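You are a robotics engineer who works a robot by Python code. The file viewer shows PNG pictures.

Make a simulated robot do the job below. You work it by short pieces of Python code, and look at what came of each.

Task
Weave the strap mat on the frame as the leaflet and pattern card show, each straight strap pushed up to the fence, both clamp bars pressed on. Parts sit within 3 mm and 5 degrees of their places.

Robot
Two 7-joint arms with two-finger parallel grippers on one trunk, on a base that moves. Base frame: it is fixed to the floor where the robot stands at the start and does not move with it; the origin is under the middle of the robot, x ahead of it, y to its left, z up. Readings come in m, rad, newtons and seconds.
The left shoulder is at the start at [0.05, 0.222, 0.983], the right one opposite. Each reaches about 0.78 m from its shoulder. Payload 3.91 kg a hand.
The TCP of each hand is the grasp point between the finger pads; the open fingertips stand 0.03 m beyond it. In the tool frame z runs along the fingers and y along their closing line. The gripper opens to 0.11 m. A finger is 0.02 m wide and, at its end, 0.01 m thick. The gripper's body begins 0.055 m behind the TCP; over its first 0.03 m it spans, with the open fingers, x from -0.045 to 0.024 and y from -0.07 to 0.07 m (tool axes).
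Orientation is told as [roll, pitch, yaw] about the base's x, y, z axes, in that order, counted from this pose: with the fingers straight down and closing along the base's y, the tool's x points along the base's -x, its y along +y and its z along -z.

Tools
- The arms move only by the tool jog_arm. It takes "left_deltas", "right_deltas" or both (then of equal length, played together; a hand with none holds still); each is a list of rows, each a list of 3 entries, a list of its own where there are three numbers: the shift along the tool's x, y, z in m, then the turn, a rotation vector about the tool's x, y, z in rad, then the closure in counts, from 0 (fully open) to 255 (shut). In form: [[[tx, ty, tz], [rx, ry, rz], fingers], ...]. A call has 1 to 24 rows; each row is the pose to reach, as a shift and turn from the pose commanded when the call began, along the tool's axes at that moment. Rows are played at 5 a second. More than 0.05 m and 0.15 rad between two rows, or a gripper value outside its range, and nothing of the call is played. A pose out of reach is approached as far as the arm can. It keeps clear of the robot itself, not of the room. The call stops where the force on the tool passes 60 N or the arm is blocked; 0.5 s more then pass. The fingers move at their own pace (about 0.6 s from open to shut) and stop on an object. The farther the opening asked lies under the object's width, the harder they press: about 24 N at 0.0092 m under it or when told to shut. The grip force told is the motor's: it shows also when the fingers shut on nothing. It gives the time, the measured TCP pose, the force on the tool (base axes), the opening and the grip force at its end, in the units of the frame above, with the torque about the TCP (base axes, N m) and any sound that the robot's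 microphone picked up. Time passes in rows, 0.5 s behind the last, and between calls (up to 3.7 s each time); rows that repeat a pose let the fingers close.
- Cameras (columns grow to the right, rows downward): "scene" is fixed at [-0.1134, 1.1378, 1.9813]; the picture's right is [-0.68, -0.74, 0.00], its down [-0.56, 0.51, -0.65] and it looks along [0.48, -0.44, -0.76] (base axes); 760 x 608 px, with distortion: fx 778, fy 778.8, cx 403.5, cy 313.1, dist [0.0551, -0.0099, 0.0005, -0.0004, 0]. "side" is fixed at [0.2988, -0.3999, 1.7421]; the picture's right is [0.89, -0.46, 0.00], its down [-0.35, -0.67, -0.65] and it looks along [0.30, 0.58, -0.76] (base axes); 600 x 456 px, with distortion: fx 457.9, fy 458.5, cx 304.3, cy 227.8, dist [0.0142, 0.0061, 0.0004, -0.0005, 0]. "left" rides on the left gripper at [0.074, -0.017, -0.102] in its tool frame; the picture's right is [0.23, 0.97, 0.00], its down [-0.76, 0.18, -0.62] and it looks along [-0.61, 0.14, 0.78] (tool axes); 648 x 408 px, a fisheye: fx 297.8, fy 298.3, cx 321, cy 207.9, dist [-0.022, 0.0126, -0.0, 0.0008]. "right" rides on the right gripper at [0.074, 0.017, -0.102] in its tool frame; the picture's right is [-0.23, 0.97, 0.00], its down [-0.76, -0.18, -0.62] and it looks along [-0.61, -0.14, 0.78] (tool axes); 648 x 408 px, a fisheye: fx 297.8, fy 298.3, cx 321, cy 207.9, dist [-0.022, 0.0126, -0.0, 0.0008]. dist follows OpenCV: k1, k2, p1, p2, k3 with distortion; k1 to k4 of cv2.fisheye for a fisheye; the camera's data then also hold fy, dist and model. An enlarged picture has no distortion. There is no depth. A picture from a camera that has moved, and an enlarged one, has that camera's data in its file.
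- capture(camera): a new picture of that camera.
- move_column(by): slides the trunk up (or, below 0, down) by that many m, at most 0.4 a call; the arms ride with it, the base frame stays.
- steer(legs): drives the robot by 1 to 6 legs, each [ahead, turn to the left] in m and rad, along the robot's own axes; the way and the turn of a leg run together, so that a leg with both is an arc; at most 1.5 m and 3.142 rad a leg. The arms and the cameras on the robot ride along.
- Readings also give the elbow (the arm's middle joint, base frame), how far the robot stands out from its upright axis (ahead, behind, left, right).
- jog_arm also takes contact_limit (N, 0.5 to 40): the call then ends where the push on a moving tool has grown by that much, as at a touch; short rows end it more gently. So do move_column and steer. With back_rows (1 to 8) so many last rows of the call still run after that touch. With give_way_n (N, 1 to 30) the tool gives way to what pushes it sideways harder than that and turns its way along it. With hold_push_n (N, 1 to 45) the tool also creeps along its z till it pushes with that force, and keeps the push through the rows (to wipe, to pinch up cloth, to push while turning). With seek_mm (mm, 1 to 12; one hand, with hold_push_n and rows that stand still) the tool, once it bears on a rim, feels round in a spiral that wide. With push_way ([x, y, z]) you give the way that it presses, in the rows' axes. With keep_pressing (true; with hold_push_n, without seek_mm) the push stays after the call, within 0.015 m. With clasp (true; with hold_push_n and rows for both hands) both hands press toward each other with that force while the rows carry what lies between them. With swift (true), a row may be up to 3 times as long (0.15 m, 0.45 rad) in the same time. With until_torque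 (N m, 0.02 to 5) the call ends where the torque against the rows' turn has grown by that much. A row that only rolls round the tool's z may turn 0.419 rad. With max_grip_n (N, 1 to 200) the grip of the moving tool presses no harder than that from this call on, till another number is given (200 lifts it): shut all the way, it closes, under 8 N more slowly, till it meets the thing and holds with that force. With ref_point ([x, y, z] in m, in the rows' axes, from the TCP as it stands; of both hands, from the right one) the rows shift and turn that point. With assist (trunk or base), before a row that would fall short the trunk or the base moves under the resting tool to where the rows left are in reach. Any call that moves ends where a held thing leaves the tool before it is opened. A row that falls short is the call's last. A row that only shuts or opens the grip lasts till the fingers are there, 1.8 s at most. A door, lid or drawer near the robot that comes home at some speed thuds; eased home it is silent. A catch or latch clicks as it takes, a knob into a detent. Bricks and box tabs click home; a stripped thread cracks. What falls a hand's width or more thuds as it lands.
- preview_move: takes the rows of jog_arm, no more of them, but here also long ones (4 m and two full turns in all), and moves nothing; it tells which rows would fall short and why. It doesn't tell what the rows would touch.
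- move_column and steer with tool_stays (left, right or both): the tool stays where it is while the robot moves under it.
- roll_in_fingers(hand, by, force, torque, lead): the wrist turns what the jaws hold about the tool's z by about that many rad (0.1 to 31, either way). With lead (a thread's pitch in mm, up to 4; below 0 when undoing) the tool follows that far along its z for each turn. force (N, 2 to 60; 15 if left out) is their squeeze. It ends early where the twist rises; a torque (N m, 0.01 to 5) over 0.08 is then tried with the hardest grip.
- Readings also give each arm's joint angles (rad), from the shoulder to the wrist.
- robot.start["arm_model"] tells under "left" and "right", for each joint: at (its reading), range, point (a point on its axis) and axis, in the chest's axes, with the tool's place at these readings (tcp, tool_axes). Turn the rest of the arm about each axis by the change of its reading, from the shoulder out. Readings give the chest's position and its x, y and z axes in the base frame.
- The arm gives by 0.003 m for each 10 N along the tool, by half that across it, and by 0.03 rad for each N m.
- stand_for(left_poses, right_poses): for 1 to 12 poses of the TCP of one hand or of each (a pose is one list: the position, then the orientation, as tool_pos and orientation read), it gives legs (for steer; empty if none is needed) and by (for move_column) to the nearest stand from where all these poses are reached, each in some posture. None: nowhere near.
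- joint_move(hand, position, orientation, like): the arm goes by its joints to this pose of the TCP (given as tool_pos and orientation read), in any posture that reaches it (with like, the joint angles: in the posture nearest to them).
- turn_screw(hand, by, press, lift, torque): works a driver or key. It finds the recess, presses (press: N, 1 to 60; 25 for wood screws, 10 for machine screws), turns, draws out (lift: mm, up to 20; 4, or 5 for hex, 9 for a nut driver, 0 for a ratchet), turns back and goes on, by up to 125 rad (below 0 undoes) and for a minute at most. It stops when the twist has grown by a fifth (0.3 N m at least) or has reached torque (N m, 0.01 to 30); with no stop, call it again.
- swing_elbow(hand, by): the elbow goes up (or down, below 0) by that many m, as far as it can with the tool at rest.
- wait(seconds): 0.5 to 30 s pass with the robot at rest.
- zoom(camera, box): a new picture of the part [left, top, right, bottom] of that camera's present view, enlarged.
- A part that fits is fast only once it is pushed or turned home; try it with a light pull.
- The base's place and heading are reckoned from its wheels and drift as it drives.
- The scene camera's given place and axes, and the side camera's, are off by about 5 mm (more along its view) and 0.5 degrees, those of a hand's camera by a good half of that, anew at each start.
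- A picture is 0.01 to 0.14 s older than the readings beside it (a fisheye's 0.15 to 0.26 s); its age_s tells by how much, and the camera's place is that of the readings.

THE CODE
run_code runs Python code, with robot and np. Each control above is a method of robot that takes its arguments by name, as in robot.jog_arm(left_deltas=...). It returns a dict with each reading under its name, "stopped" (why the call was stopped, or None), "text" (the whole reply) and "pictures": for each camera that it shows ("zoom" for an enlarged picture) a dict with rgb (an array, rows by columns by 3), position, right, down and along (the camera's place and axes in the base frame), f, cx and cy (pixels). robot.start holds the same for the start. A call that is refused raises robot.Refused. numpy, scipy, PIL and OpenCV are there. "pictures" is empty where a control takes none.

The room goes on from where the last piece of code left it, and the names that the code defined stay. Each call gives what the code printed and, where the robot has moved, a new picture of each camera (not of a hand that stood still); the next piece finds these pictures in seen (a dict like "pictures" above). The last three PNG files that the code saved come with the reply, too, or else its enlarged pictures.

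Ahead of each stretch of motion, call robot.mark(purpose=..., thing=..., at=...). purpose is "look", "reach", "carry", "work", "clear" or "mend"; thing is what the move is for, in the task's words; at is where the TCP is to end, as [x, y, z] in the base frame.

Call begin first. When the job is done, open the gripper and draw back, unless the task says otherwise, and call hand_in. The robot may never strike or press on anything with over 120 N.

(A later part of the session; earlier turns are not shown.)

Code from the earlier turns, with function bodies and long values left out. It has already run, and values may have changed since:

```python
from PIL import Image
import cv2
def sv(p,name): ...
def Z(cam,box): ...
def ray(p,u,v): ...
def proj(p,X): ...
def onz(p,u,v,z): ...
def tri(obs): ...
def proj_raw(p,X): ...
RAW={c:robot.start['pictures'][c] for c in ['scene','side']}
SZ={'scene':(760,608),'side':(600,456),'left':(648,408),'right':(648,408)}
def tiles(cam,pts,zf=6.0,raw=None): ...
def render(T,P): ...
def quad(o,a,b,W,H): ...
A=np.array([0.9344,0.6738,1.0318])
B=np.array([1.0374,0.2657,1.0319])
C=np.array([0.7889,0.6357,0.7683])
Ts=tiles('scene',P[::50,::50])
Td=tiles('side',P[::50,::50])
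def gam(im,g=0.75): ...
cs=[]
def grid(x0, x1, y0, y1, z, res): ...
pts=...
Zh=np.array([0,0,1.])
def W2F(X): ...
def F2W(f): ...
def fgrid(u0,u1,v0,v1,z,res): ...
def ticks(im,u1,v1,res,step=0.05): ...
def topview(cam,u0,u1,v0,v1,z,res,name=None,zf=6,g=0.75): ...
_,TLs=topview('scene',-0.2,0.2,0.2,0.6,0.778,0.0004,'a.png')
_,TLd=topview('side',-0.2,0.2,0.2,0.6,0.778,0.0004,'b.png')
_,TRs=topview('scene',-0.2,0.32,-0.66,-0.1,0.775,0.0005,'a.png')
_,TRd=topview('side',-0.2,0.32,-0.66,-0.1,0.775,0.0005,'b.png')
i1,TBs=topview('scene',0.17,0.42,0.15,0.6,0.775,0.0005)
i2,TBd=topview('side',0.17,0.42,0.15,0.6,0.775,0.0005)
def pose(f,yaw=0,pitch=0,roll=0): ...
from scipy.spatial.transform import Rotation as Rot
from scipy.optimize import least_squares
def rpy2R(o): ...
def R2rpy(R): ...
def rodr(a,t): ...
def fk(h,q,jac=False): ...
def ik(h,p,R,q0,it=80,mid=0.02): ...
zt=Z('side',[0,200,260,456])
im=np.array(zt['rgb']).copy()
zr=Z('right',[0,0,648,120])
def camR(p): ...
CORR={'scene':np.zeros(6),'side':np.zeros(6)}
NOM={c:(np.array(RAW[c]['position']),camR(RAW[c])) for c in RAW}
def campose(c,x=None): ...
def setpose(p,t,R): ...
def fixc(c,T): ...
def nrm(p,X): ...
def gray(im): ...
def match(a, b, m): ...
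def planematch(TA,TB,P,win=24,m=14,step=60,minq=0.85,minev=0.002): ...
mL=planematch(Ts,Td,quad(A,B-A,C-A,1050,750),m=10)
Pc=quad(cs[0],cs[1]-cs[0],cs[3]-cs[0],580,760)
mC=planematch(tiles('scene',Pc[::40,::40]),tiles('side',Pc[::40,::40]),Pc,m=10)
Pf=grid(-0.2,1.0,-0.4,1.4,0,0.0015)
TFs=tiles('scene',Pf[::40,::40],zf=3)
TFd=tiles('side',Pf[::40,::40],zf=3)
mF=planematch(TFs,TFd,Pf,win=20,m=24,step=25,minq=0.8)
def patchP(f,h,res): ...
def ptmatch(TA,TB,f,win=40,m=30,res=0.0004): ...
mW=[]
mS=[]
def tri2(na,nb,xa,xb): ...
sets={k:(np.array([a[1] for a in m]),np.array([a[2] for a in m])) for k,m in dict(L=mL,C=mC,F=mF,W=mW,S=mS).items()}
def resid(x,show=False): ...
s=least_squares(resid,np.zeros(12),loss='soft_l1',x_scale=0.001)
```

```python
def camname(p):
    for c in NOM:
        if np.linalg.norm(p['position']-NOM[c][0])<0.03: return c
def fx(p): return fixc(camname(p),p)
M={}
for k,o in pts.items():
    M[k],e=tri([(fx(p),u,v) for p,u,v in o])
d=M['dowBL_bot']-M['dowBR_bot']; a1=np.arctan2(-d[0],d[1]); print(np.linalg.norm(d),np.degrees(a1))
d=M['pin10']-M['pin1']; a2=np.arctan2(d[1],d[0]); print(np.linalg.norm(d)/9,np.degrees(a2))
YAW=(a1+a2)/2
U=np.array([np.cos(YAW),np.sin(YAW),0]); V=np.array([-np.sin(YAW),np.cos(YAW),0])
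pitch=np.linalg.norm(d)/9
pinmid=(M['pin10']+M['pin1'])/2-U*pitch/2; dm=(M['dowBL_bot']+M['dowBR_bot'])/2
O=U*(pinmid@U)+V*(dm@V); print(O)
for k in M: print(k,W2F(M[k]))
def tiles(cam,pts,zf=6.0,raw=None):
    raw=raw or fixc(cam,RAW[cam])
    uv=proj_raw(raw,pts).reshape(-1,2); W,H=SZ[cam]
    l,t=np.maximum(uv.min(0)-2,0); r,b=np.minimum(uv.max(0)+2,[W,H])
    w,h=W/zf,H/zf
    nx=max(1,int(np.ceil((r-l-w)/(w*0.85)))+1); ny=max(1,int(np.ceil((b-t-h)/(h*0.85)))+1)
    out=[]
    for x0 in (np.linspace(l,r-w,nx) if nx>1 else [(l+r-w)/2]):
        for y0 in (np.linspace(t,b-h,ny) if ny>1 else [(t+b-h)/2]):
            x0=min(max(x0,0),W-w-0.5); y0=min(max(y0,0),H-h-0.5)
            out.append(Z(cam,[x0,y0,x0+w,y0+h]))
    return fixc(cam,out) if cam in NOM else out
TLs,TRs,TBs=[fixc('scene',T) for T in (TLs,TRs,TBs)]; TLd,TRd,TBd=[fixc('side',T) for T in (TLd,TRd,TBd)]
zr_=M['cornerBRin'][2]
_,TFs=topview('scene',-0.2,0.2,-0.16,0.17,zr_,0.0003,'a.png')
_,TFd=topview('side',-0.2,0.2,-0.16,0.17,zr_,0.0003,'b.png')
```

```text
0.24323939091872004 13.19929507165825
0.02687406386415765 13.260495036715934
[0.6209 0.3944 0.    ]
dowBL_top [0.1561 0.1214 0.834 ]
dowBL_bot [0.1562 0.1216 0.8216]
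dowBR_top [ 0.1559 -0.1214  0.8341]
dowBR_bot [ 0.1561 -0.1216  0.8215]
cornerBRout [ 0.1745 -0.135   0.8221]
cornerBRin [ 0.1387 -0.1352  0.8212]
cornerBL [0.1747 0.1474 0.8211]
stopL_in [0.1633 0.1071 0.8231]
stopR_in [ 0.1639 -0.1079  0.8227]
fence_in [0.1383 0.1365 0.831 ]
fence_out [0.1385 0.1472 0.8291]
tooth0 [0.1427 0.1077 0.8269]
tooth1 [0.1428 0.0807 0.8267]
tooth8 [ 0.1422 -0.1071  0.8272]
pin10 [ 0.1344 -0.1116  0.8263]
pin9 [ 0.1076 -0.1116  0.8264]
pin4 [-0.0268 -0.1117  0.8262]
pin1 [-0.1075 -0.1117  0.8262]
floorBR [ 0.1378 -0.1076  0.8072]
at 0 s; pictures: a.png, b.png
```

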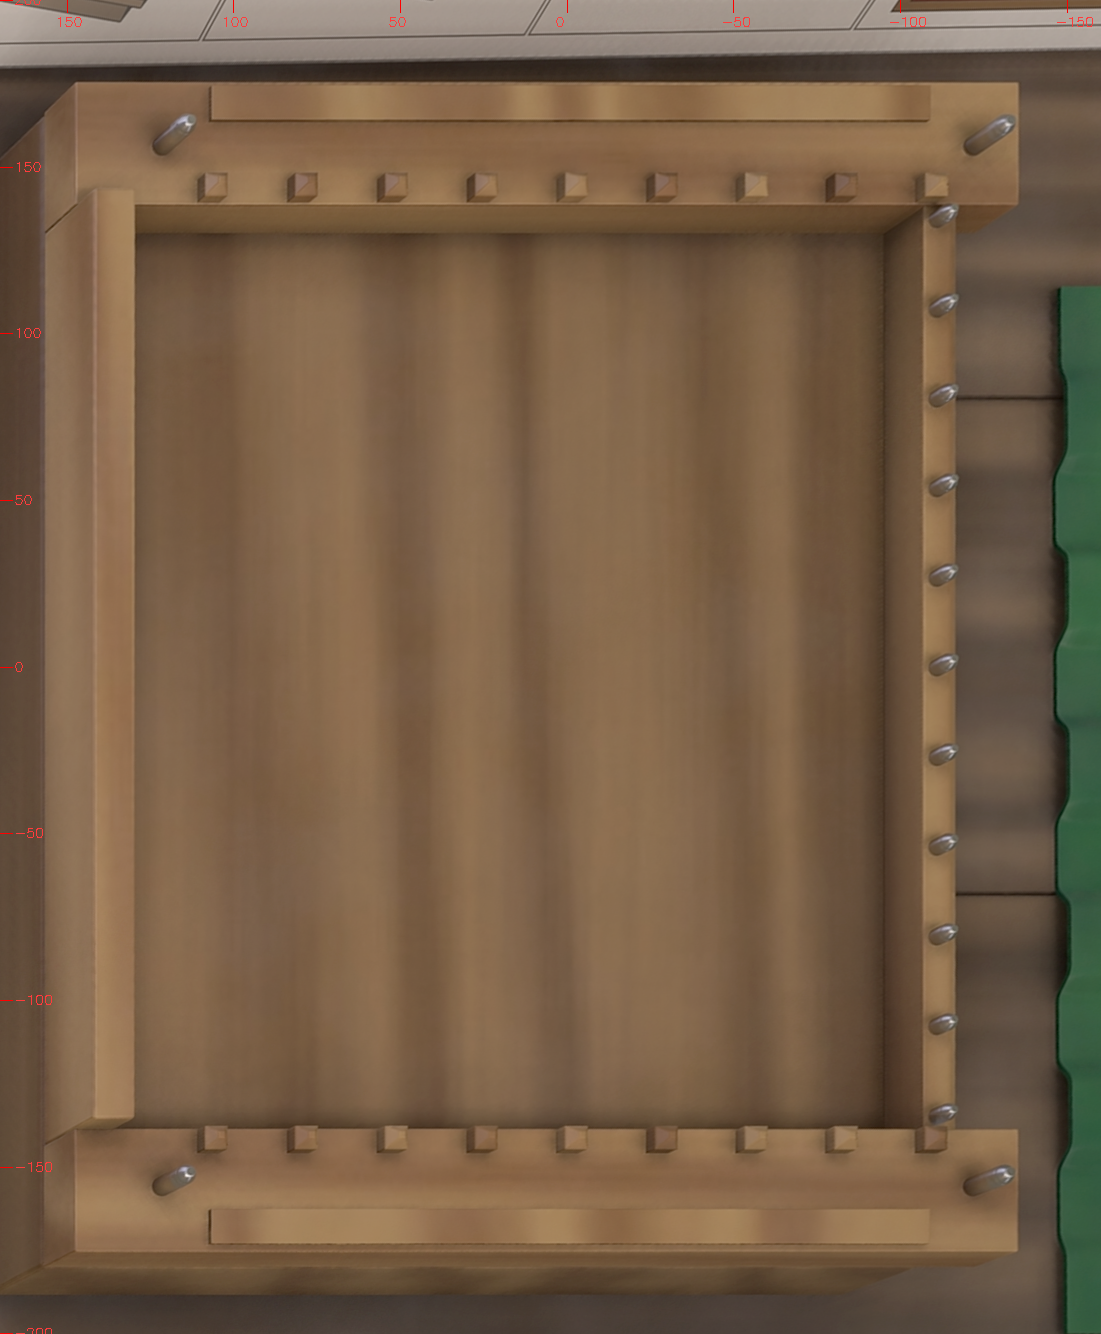

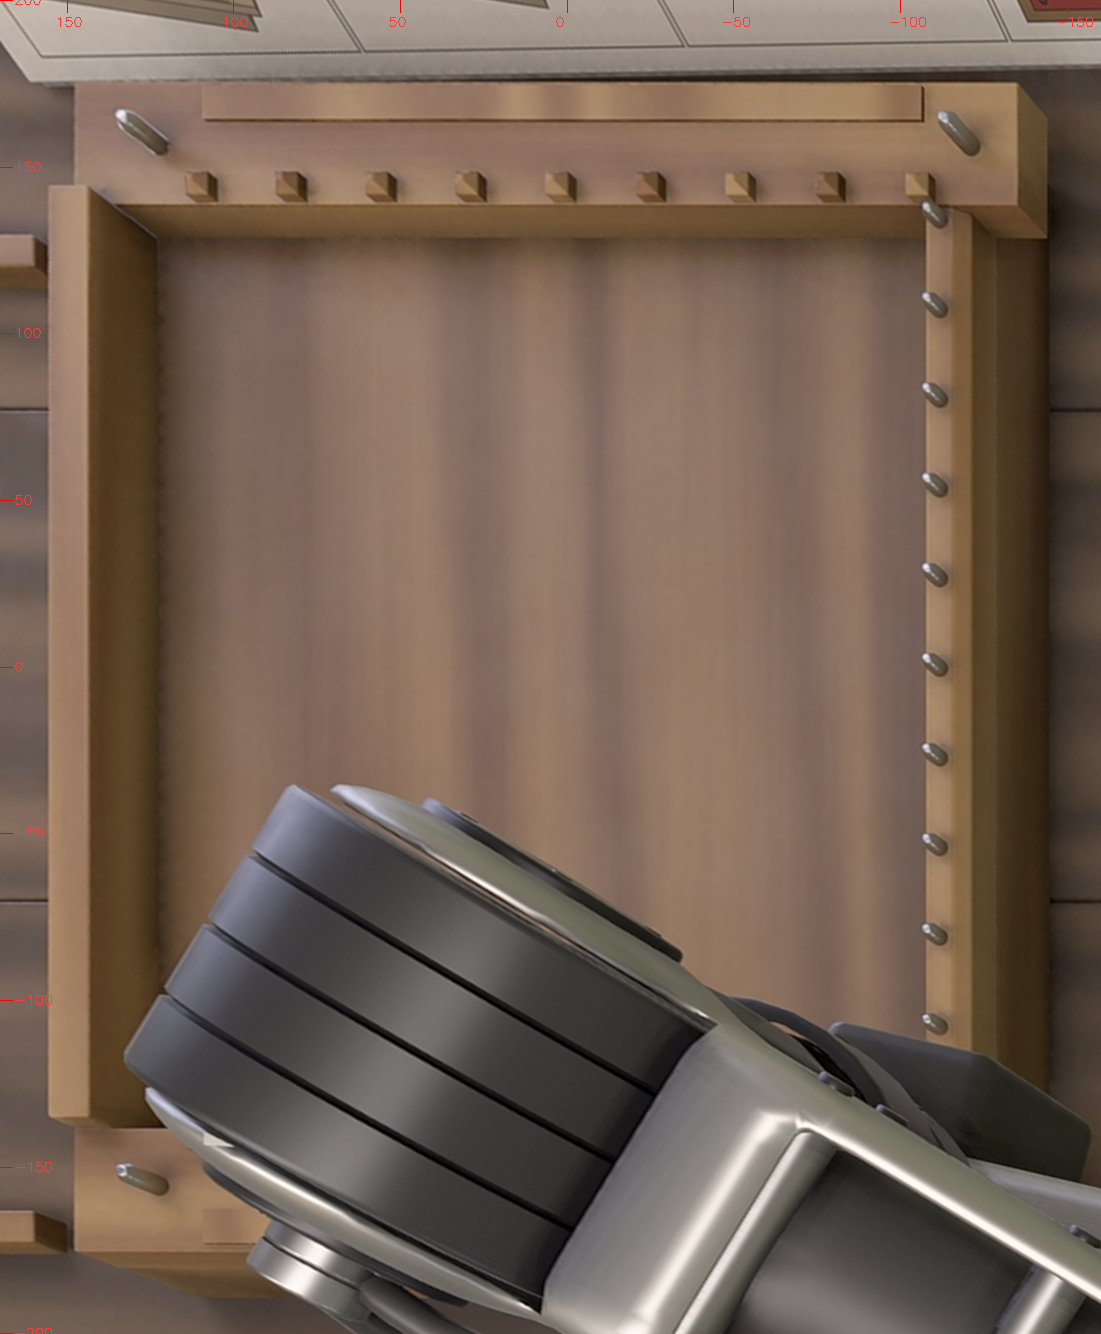

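```python
# view on vertical plane through the right edge of the white wavy strap (seen from side cam)
def vplane(T,v,u0,u1,z0,z1,res):
    us=np.arange(u0,u1,res); zs=np.arange(z1,z0,-res); Uu,Zz=np.meshgrid(us,zs)
    return render(T,F2W(np.stack([Uu,np.full_like(Uu,v),Zz],-1)))
ims=[]
for T in (TLs,TLd):
    P=fgrid(-0.19,0.16,0.24,0.30,0.7907,0.0002); ims.append(np.rot90(ticks(gam(render(T,P)),0.16,0.30,0.0002,0.01),-1))
Image.fromarray(np.vstack(ims)).save('a.png')
ims=[]
for T in (TRs,TRd):
    P=fgrid(0.02,0.18,-0.28,-0.22,0.7902,0.00015); ims.append(ticks(gam(render(T,P)),0.18,-0.22,0.00015,0.01))
for T in (TRs,TRd):
    P=fgrid(0.02,0.18,-0.54,-0.48,0.7902,0.00015); ims.append(ticks(gam(render(T,P)),0.18,-0.48,0.00015,0.01))
Image.fromarray(np.hstack([i[:1060,:400] for i in ims])).save('b.png')
print(W2F(campose('scene')[0]),W2F(campose('side')[0]))
q1=Z('scene',[560,280,623,330]); q2=Z('side',[110,190,170,240]); q3=Z('scene',[620,140,683,190])
Image.fromarray(np.hstack([gam(np.array(q1['rgb']))[:450],gam(np.array(q2['rgb']))[:450],gam(np.array(q3['rgb']))[:450]])).save('c.png')
```

```text
[-0.545   0.8899  1.9801] [-0.495  -0.6977  1.7422]
at 0 s; pictures: a.png, b.png
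```

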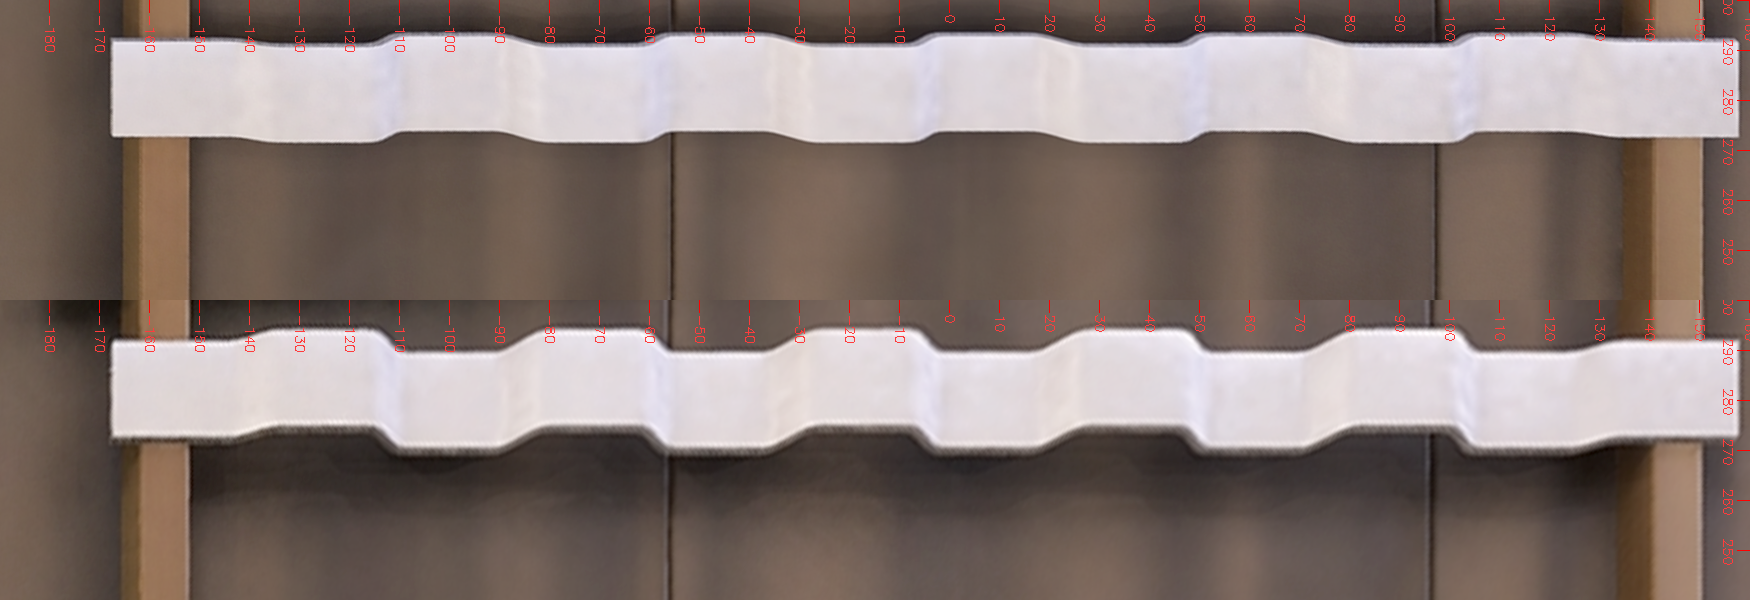

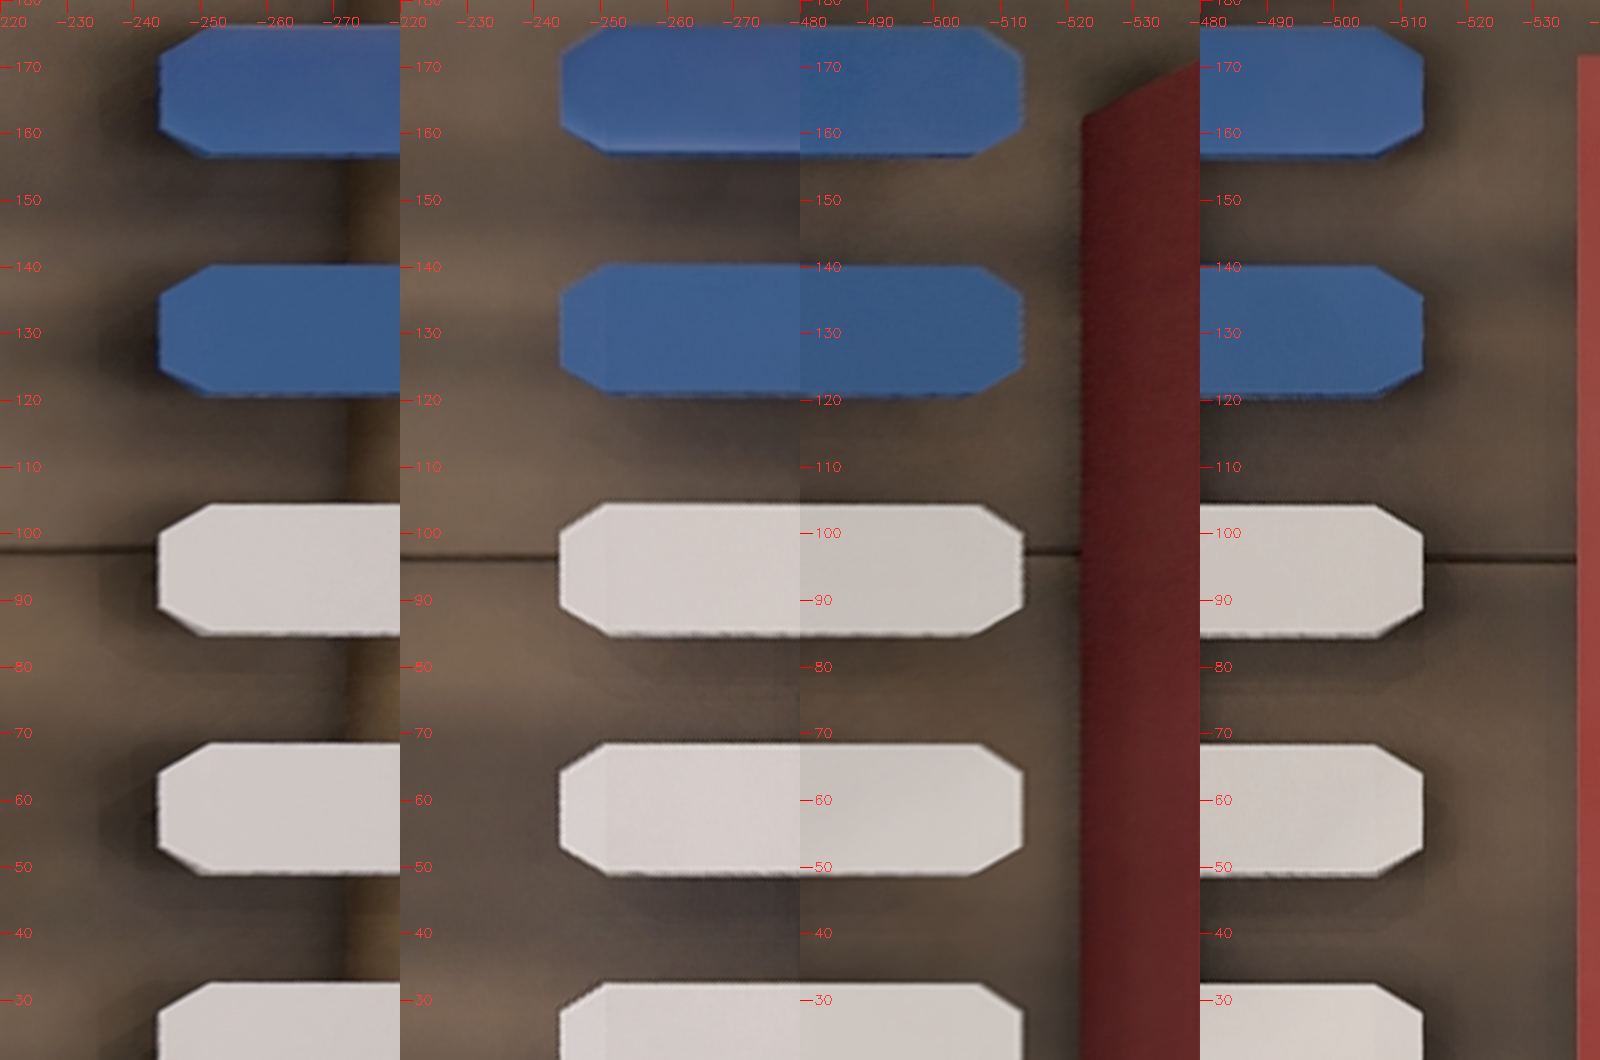

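```python
S0=robot.start
def toolpose(r,h): return np.array(r[h+'_tool_pos']),rpy2R(r[h+'_orientation'])
def tipbox(w,th=0.010,L=0.03):
    segs=[]
    for s in (1,-1):
        y0,y1=s*w/2,s*(w/2+th)
        c=[(-.01,y0,.03),(.01,y0,.03),(.01,y1,.03),(-.01,y1,.03)]
        for i in range(4): segs.append((c[i],c[(i+1)%4])); segs.append((c[i],(c[i][0],c[i][1],.03-L)))
    return np.array(segs)
def drawsegs(p,segs,col=(255,0,0),im=None,sc=1):
    if im is None:
        im=gam(np.array(p['rgb'])); 
        if sc!=1: im=cv2.resize(im,None,fx=sc,fy=sc,interpolation=cv2.INTER_CUBIC)
    for a,b in segs:
        uv=(proj(p,np.array([a,b]))+0.5)*sc-0.5
        if np.abs(uv).max()<1e4: cv2.line(im,tuple((uv[0]*16).astype(int)),tuple((uv[1]*16).astype(int)),col,1,cv2.LINE_AA,4)
    return im
def zoomat(cam,X,zf=6,raw=None):
    raw=raw or fixc(cam,RAW[cam]); uv=proj_raw(raw,X); W,H=SZ[cam]; w,h=W/zf,H/zf
    x0=min(max(uv[0]-w/2,0),W-w-0.5); y0=min(max(uv[1]-h/2,0),H-h-0.5)
    p=Z(cam,[x0,y0,x0+w,y0+h]); return fixc(cam,p) if cam in NOM else p
def crop(im,uv,h=150):
    im=cv2.copyMakeBorder(im,h,h,h,h,0); x,y=int(uv[0])+h,int(uv[1])+h; x=min(max(x,h),im.shape[1]-h);y=min(max(y,h),im.shape[0]-h); return im[y-h:y+h,x-h:x+h]
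rows=[]
for h in ('left','right'):
    t,R=toolpose(S0,h); row=[]
    for cam in ('scene','side'):
        for s_ in (1,-1):
            X=t+R@np.array([0,s_*0.06,0.025]); p=zoomat(cam,X)
            im=drawsegs(p,tipbox(0.11)@R.T+t,sc=2); row.append(crop(im,proj(p,X)*2,190))
    rows.append(np.hstack(row))
Image.fromarray(np.vstack(rows)).save('a.png')
ims=[]
for h in ('left','right'):
    t,R=toolpose(S0,h); row=[]
    for s_ in (-1,1):
        X=t+R@np.array([0,s_*0.058,0.022]); p=zoomat(h,X,raw=S0['pictures'][h]); row.append(drawsegs(p,tipbox(0.11)@R.T+t)); print(p['rgb'].shape,p['f'])
    ims.append(row)
Image.fromarray(np.vstack([np.hstack([cv2.resize(i,(648,int(648*i.shape[0]/i.shape[1])))[:400] if i.shape[0]*648/i.shape[1]>=400 else cv2.resize(i,(648,400)) for i in row]) for row in ims])).save('b.png')
```

```text
(648, 648, 3) 1408.2
(648, 648, 3) 1514.0
(648, 648, 3) 1517.1
(648, 648, 3) 1391.9
at 0 s; pictures: a.png, b.png
```

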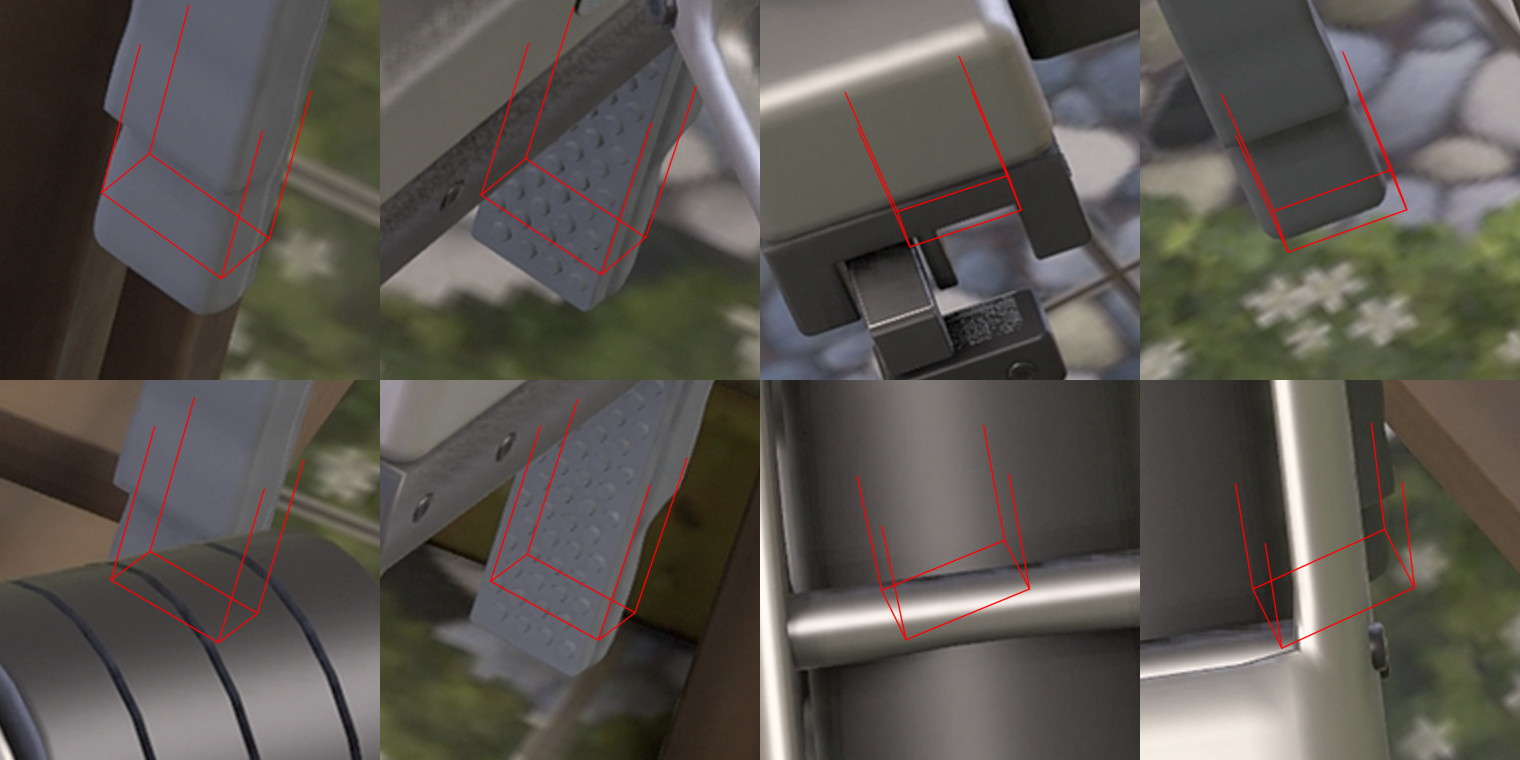

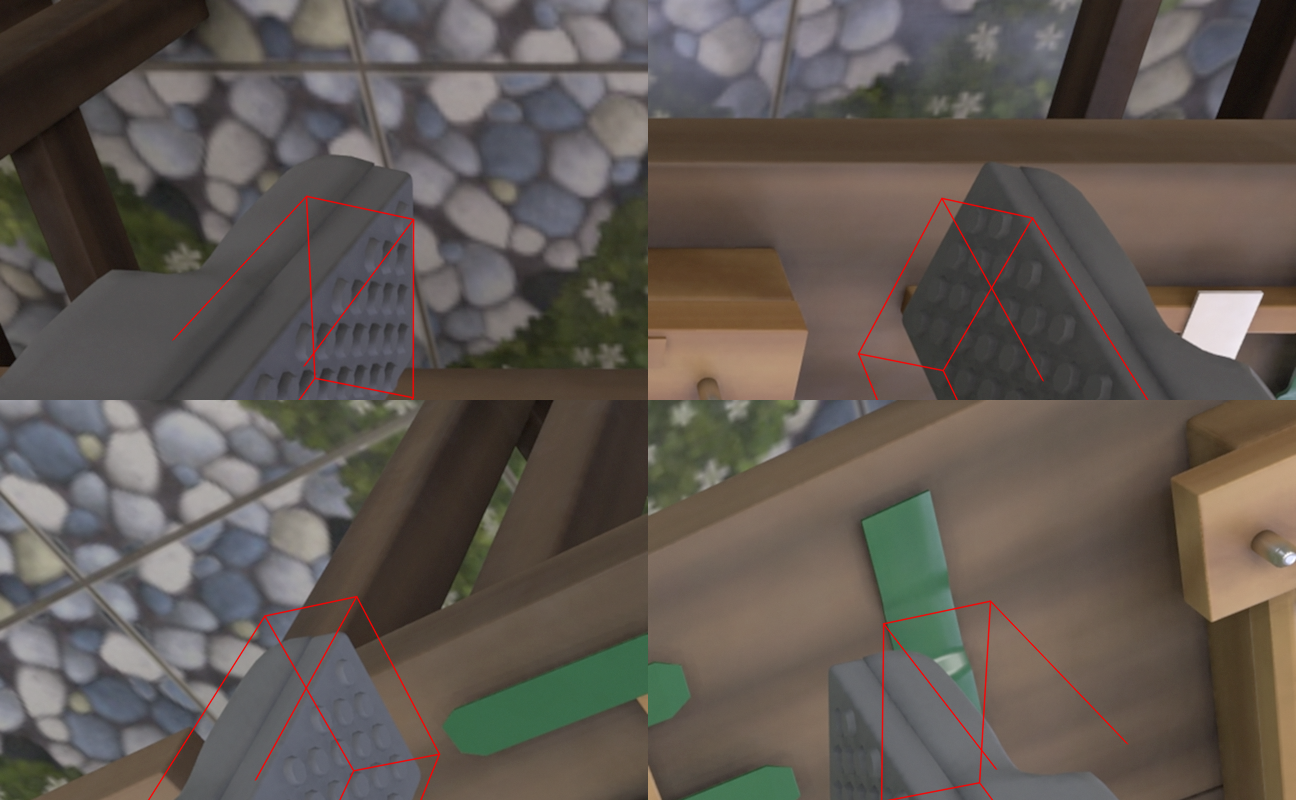

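```python
def Tm(t,R=np.eye(3)): T=np.eye(4); T[:3,:3]=R; T[:3,3]=t; return T
def ap(T,X): return np.asarray(X)@T[:3,:3].T+T[:3,3]
def Rz(a): return rodr([0,0,1.],a)
def TCF(): return Tm(O,Rz(YAW))      # frame coords -> camera world
def p6(x): return Tm(x[:3],Rot.from_euler('xyz',x[3:]).as_matrix())
def to6(T): return np.r_[T[:3,3],Rot.from_matrix(T[:3,:3]).as_euler('xyz')]
WW,WL,WT,WA=0.0192,0.3254,0.0012,0.0022
# edge model: rows of [point(3), tangent(3), outward normal of the side face(3), drop to the lower edge]
def seg(a,b,n,th,step=0.004,m=0.0015):
    a,b=np.array(a,float),np.array(b,float); L=np.linalg.norm(b-a); t=(b-a)/L
    s=np.linspace(m,L-m,max(2,int((L-2*m)/step)+1)); return np.c_[a+s[:,None]*t,np.tile(t,(len(s),1)),np.tile(n,(len(s),1)),np.full(len(s),th)]
def wavy_model():
    # x along strap, crest at the -x end, z=0 at the top of the flat ends
    E=[]
    for sy in (1,-1):
        y=sy*WW/2
        for k in range(10):
            c=-0.1215+0.027*k; z=WA*(1 if k%2==0 else -1); E.append(seg((c-0.0085,y,z),(c+0.0085,y,z),(0,sy,0),WT,m=0.001))
        for sx in (1,-1): E.append(seg((sx*0.142,y,0),(sx*WL/2,y,0),(0,sy,0),WT))
    for sx in (1,-1): E.append(seg((sx*WL/2,-WW/2,0),(sx*WL/2,WW/2,0),(sx,0,0),WT,step=0.002))
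    return np.vstack(E)
SL,SW,ST=0.2694,0.0192,0.0012
def straight_model():
    E=[]
    for sy in (1,-1):
        E.append(seg((-SL/2+0.007,sy*SW/2,0),(SL/2-0.007,sy*SW/2,0),(0,sy,0),ST,step=0.005))
    for sx in (1,-1):
        E.append(seg((sx*SL/2,-0.0055,-0.0003),(sx*SL/2,0.0055,-0.0003),(sx,0,0),0.0005,step=0.001))
    return np.vstack(E)
def box_model(L,Wd,H):
    E=[]
    for sy in (1,-1): E.append(seg((-L/2,sy*Wd/2,0),(L/2,sy*Wd/2,0),(0,sy,0),H,step=0.005))
    for sx in (1,-1): E.append(seg((sx*L/2,-Wd/2,0),(sx*L/2,Wd/2,0),(sx,0,0),H,step=0.0015))
    return np.vstack(E)
MW,MS=wavy_model(),straight_model()
from scipy.ndimage import gaussian_filter1d,map_coordinates
def feat(p,col):
    key='_f'+col
    if key not in p:
        im=np.asarray(p['rgb']).astype(np.float32); r,g,b=im[...,0],im[...,1],im[...,2]
        p[key]={'G':g-r,'Y':(r+g)/2-b,'B':b-r,'W':(r+g+b)/3,'R':r-1.6*g,'K':(r+g+b)/3}[col].astype(np.float32)
    return p[key]
def edges(T,Ew,col,rng,mincon=4):
    """find edge points; Ew in camera world. returns list of (idx, use_low, tile, uv, n2d, px_per_m, contrast)"""
    P,Tg,N,th=Ew[:,:3],Ew[:,3:6],Ew[:,6:9],Ew[:,9]; out=[]
    cam=T[0]['position']; facing=((cam-P)*N).sum(1)>0
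    low=facing&(col!='W')&(col!='K'); Q=P-(low*th)[:,None]*Zh
    best=np.full(len(P),-1); bm=np.zeros(len(P))
    for i,p in enumerate(T):
        uv=proj(p,Q); H,W=p['rgb'].shape[:2]; m=np.minimum(np.minimum(uv[:,0],W-1-uv[:,0]),np.minimum(uv[:,1],H-1-uv[:,1]))
        m[((Q-cam)@p['along'])<0.01]=-1
        k=m>np.maximum(bm,8); best[k]=i; bm[k]=m[k]
    for i,p in enumerate(T):
        I=np.where(best==i)[0]
        if not len(I): continue
        uv=proj(p,Q[I]); t2=proj(p,Q[I]+Tg[I]*1e-3)-uv; t2/=np.linalg.norm(t2,axis=1)[:,None]; n2=np.c_[-t2[:,1],t2[:,0]]
        sc=((proj(p,Q[I]+N[I]*1e-3)-uv)*n2).sum(1); n2*=np.sign(sc)[:,None]; sc=np.abs(sc)*1e3
        F=feat(p,col); ppm=p['f']/((Q[I]-cam)@p['along'])
        for j,ii in enumerate(I):
            r=max(3.0,rng*ppm[j]); sg=max(0.8,0.00012*ppm[j]); s=np.arange(-np.ceil(r+3*sg),np.ceil(r+3*sg)+0.01,0.5)
            w=np.linspace(-1,1,5)*max(2,0.0008*ppm[j]); pts_=uv[j]+s[:,None,None]*n2[j]+w[None,:,None]*t2[j]
            pr=map_coordinates(F,[pts_[...,1],pts_[...,0]],order=1,mode='nearest').mean(1)
            g=-gaussian_filter1d(pr,sg*2,order=1,mode='nearest')*2*sg*2.5
            if col=='K': g=np.abs(g)
            gg=np.where(np.abs(s)<=r,g,-1); k=gg.argmax()
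            if gg[k]<mincon or k<1 or k>len(s)-2 or g[k-1]>g[k] or g[k+1]>g[k]: continue
            d=s[k]+0.25*(g[k-1]-g[k+1])/(g[k-1]-2*g[k]+g[k+1]-1e-9)
            e=uv[j]+d*n2[j]
            out.append((ii,low[ii],(e[0]-p['cx'])/p['f'],(e[1]-p['cy'])/p['f'],n2[j,0],n2[j,1],gg[k]))
    return np.array(out,float).reshape(-1,7)
def xfE(T,E): return np.c_[ap(T,E[:,:3]),E[:,3:6]@T[:3,:3].T,E[:,6:9]@T[:3,:3].T,E[:,9]]
def eres(t,R,Ew,ob):
    I=ob[:,0].astype(int); Q=Ew[I,:3]-(ob[:,1]*Ew[I,9])[:,None]*Zh; X=(Q-t)@R
    return ((X[:,0]/X[:,2]-ob[:,2])*ob[:,4]+(X[:,1]/X[:,2]-ob[:,3])*ob[:,5])*X[:,2]
def fitobj(views,E,col,x0,sig,rngs=(0.004,0.0015,0.0008),verbose=False):
    x0=np.array(x0,float); x=x0.copy(); sig=np.array(sig,float); C_=TCF()
    for rng in rngs:
        Ew=xfE(C_@p6(x),E); obs=[]
        for T in views:
            ob=edges(T,Ew,col,rng)
            if len(ob): ob=ob[ob[:,6]>0.35*np.percentile(ob[:,6],80)]
            obs.append(ob)
        cams=[(T[0]['position'],camR(T[0])) for T in views]
        def f(x,pr=True):
            Ew=xfE(C_@p6(x),E); r=[eres(*c,Ew,ob)/(0.00012+rng*0.05) for c,ob in zip(cams,obs) if len(ob)]
            return np.concatenate(r+[(x-x0)/sig])
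        s=least_squares(f,x,loss='cauchy',x_scale=0.001); x=s.x
    Ew=xfE(C_@p6(x),E); st=[]
    for c,ob in zip(cams,obs):
        r=eres(*c,Ew,ob) if len(ob) else np.zeros(0); k=np.abs(r)<0.0003
        end=np.abs(E[ob[:,0].astype(int),6])>0.5 if len(ob) else k
        st.append((int(k.sum()),len(ob),int((k&end).sum()),round(float(np.median(np.abs(r))*1e3),2) if len(r) else None))
    return x,st
def fmt(x): return 'u %.1f v %.1f z %.1f  rpy(mrad) %.1f %.1f %.1f'%tuple(np.array(x)*1e3)
ims=[]
for T in (TLs,TLd):
    P=fgrid(-0.2,0.2,0.22,0.58,0.7907,0.0005); ims.append(ticks(gam(render(T,P)),0.2,0.58,0.0005,0.05))
Image.fromarray(np.hstack(ims)).save('a.png')
ims=[]
for T in (TRs,TRd):
    P=fgrid(-0.2,0.31,-0.63,-0.15,0.7902,0.0006); ims.append(ticks(gam(render(T,P)),0.31,-0.15,0.0006,0.05))
Image.fromarray(np.hstack(ims)).save('b.png')
ims=[]
for T in (TBs,TBd):
    P=fgrid(0.19,0.40,0.18,0.58,0.797,0.0005); ims.append(ticks(gam(render(T,P)),0.40,0.58,0.0005,0.05))
Image.fromarray(np.hstack(ims)).save('c.png')
x,st=fitobj([TLs,TLd],MW,'W',[-0.005,0.2825,0.7907,0,0,0],[.005]*3+[.03]*3); print(fmt(x),st)
```

```text
u -4.8 v 282.3 z 790.7  rpy(mrad) -1.1 -0.1 0.1 [(92, 118, 18, 0.05), (118, 118, 18, 0.03)]
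at 0 s; pictures: a.png, b.png, c.png
```

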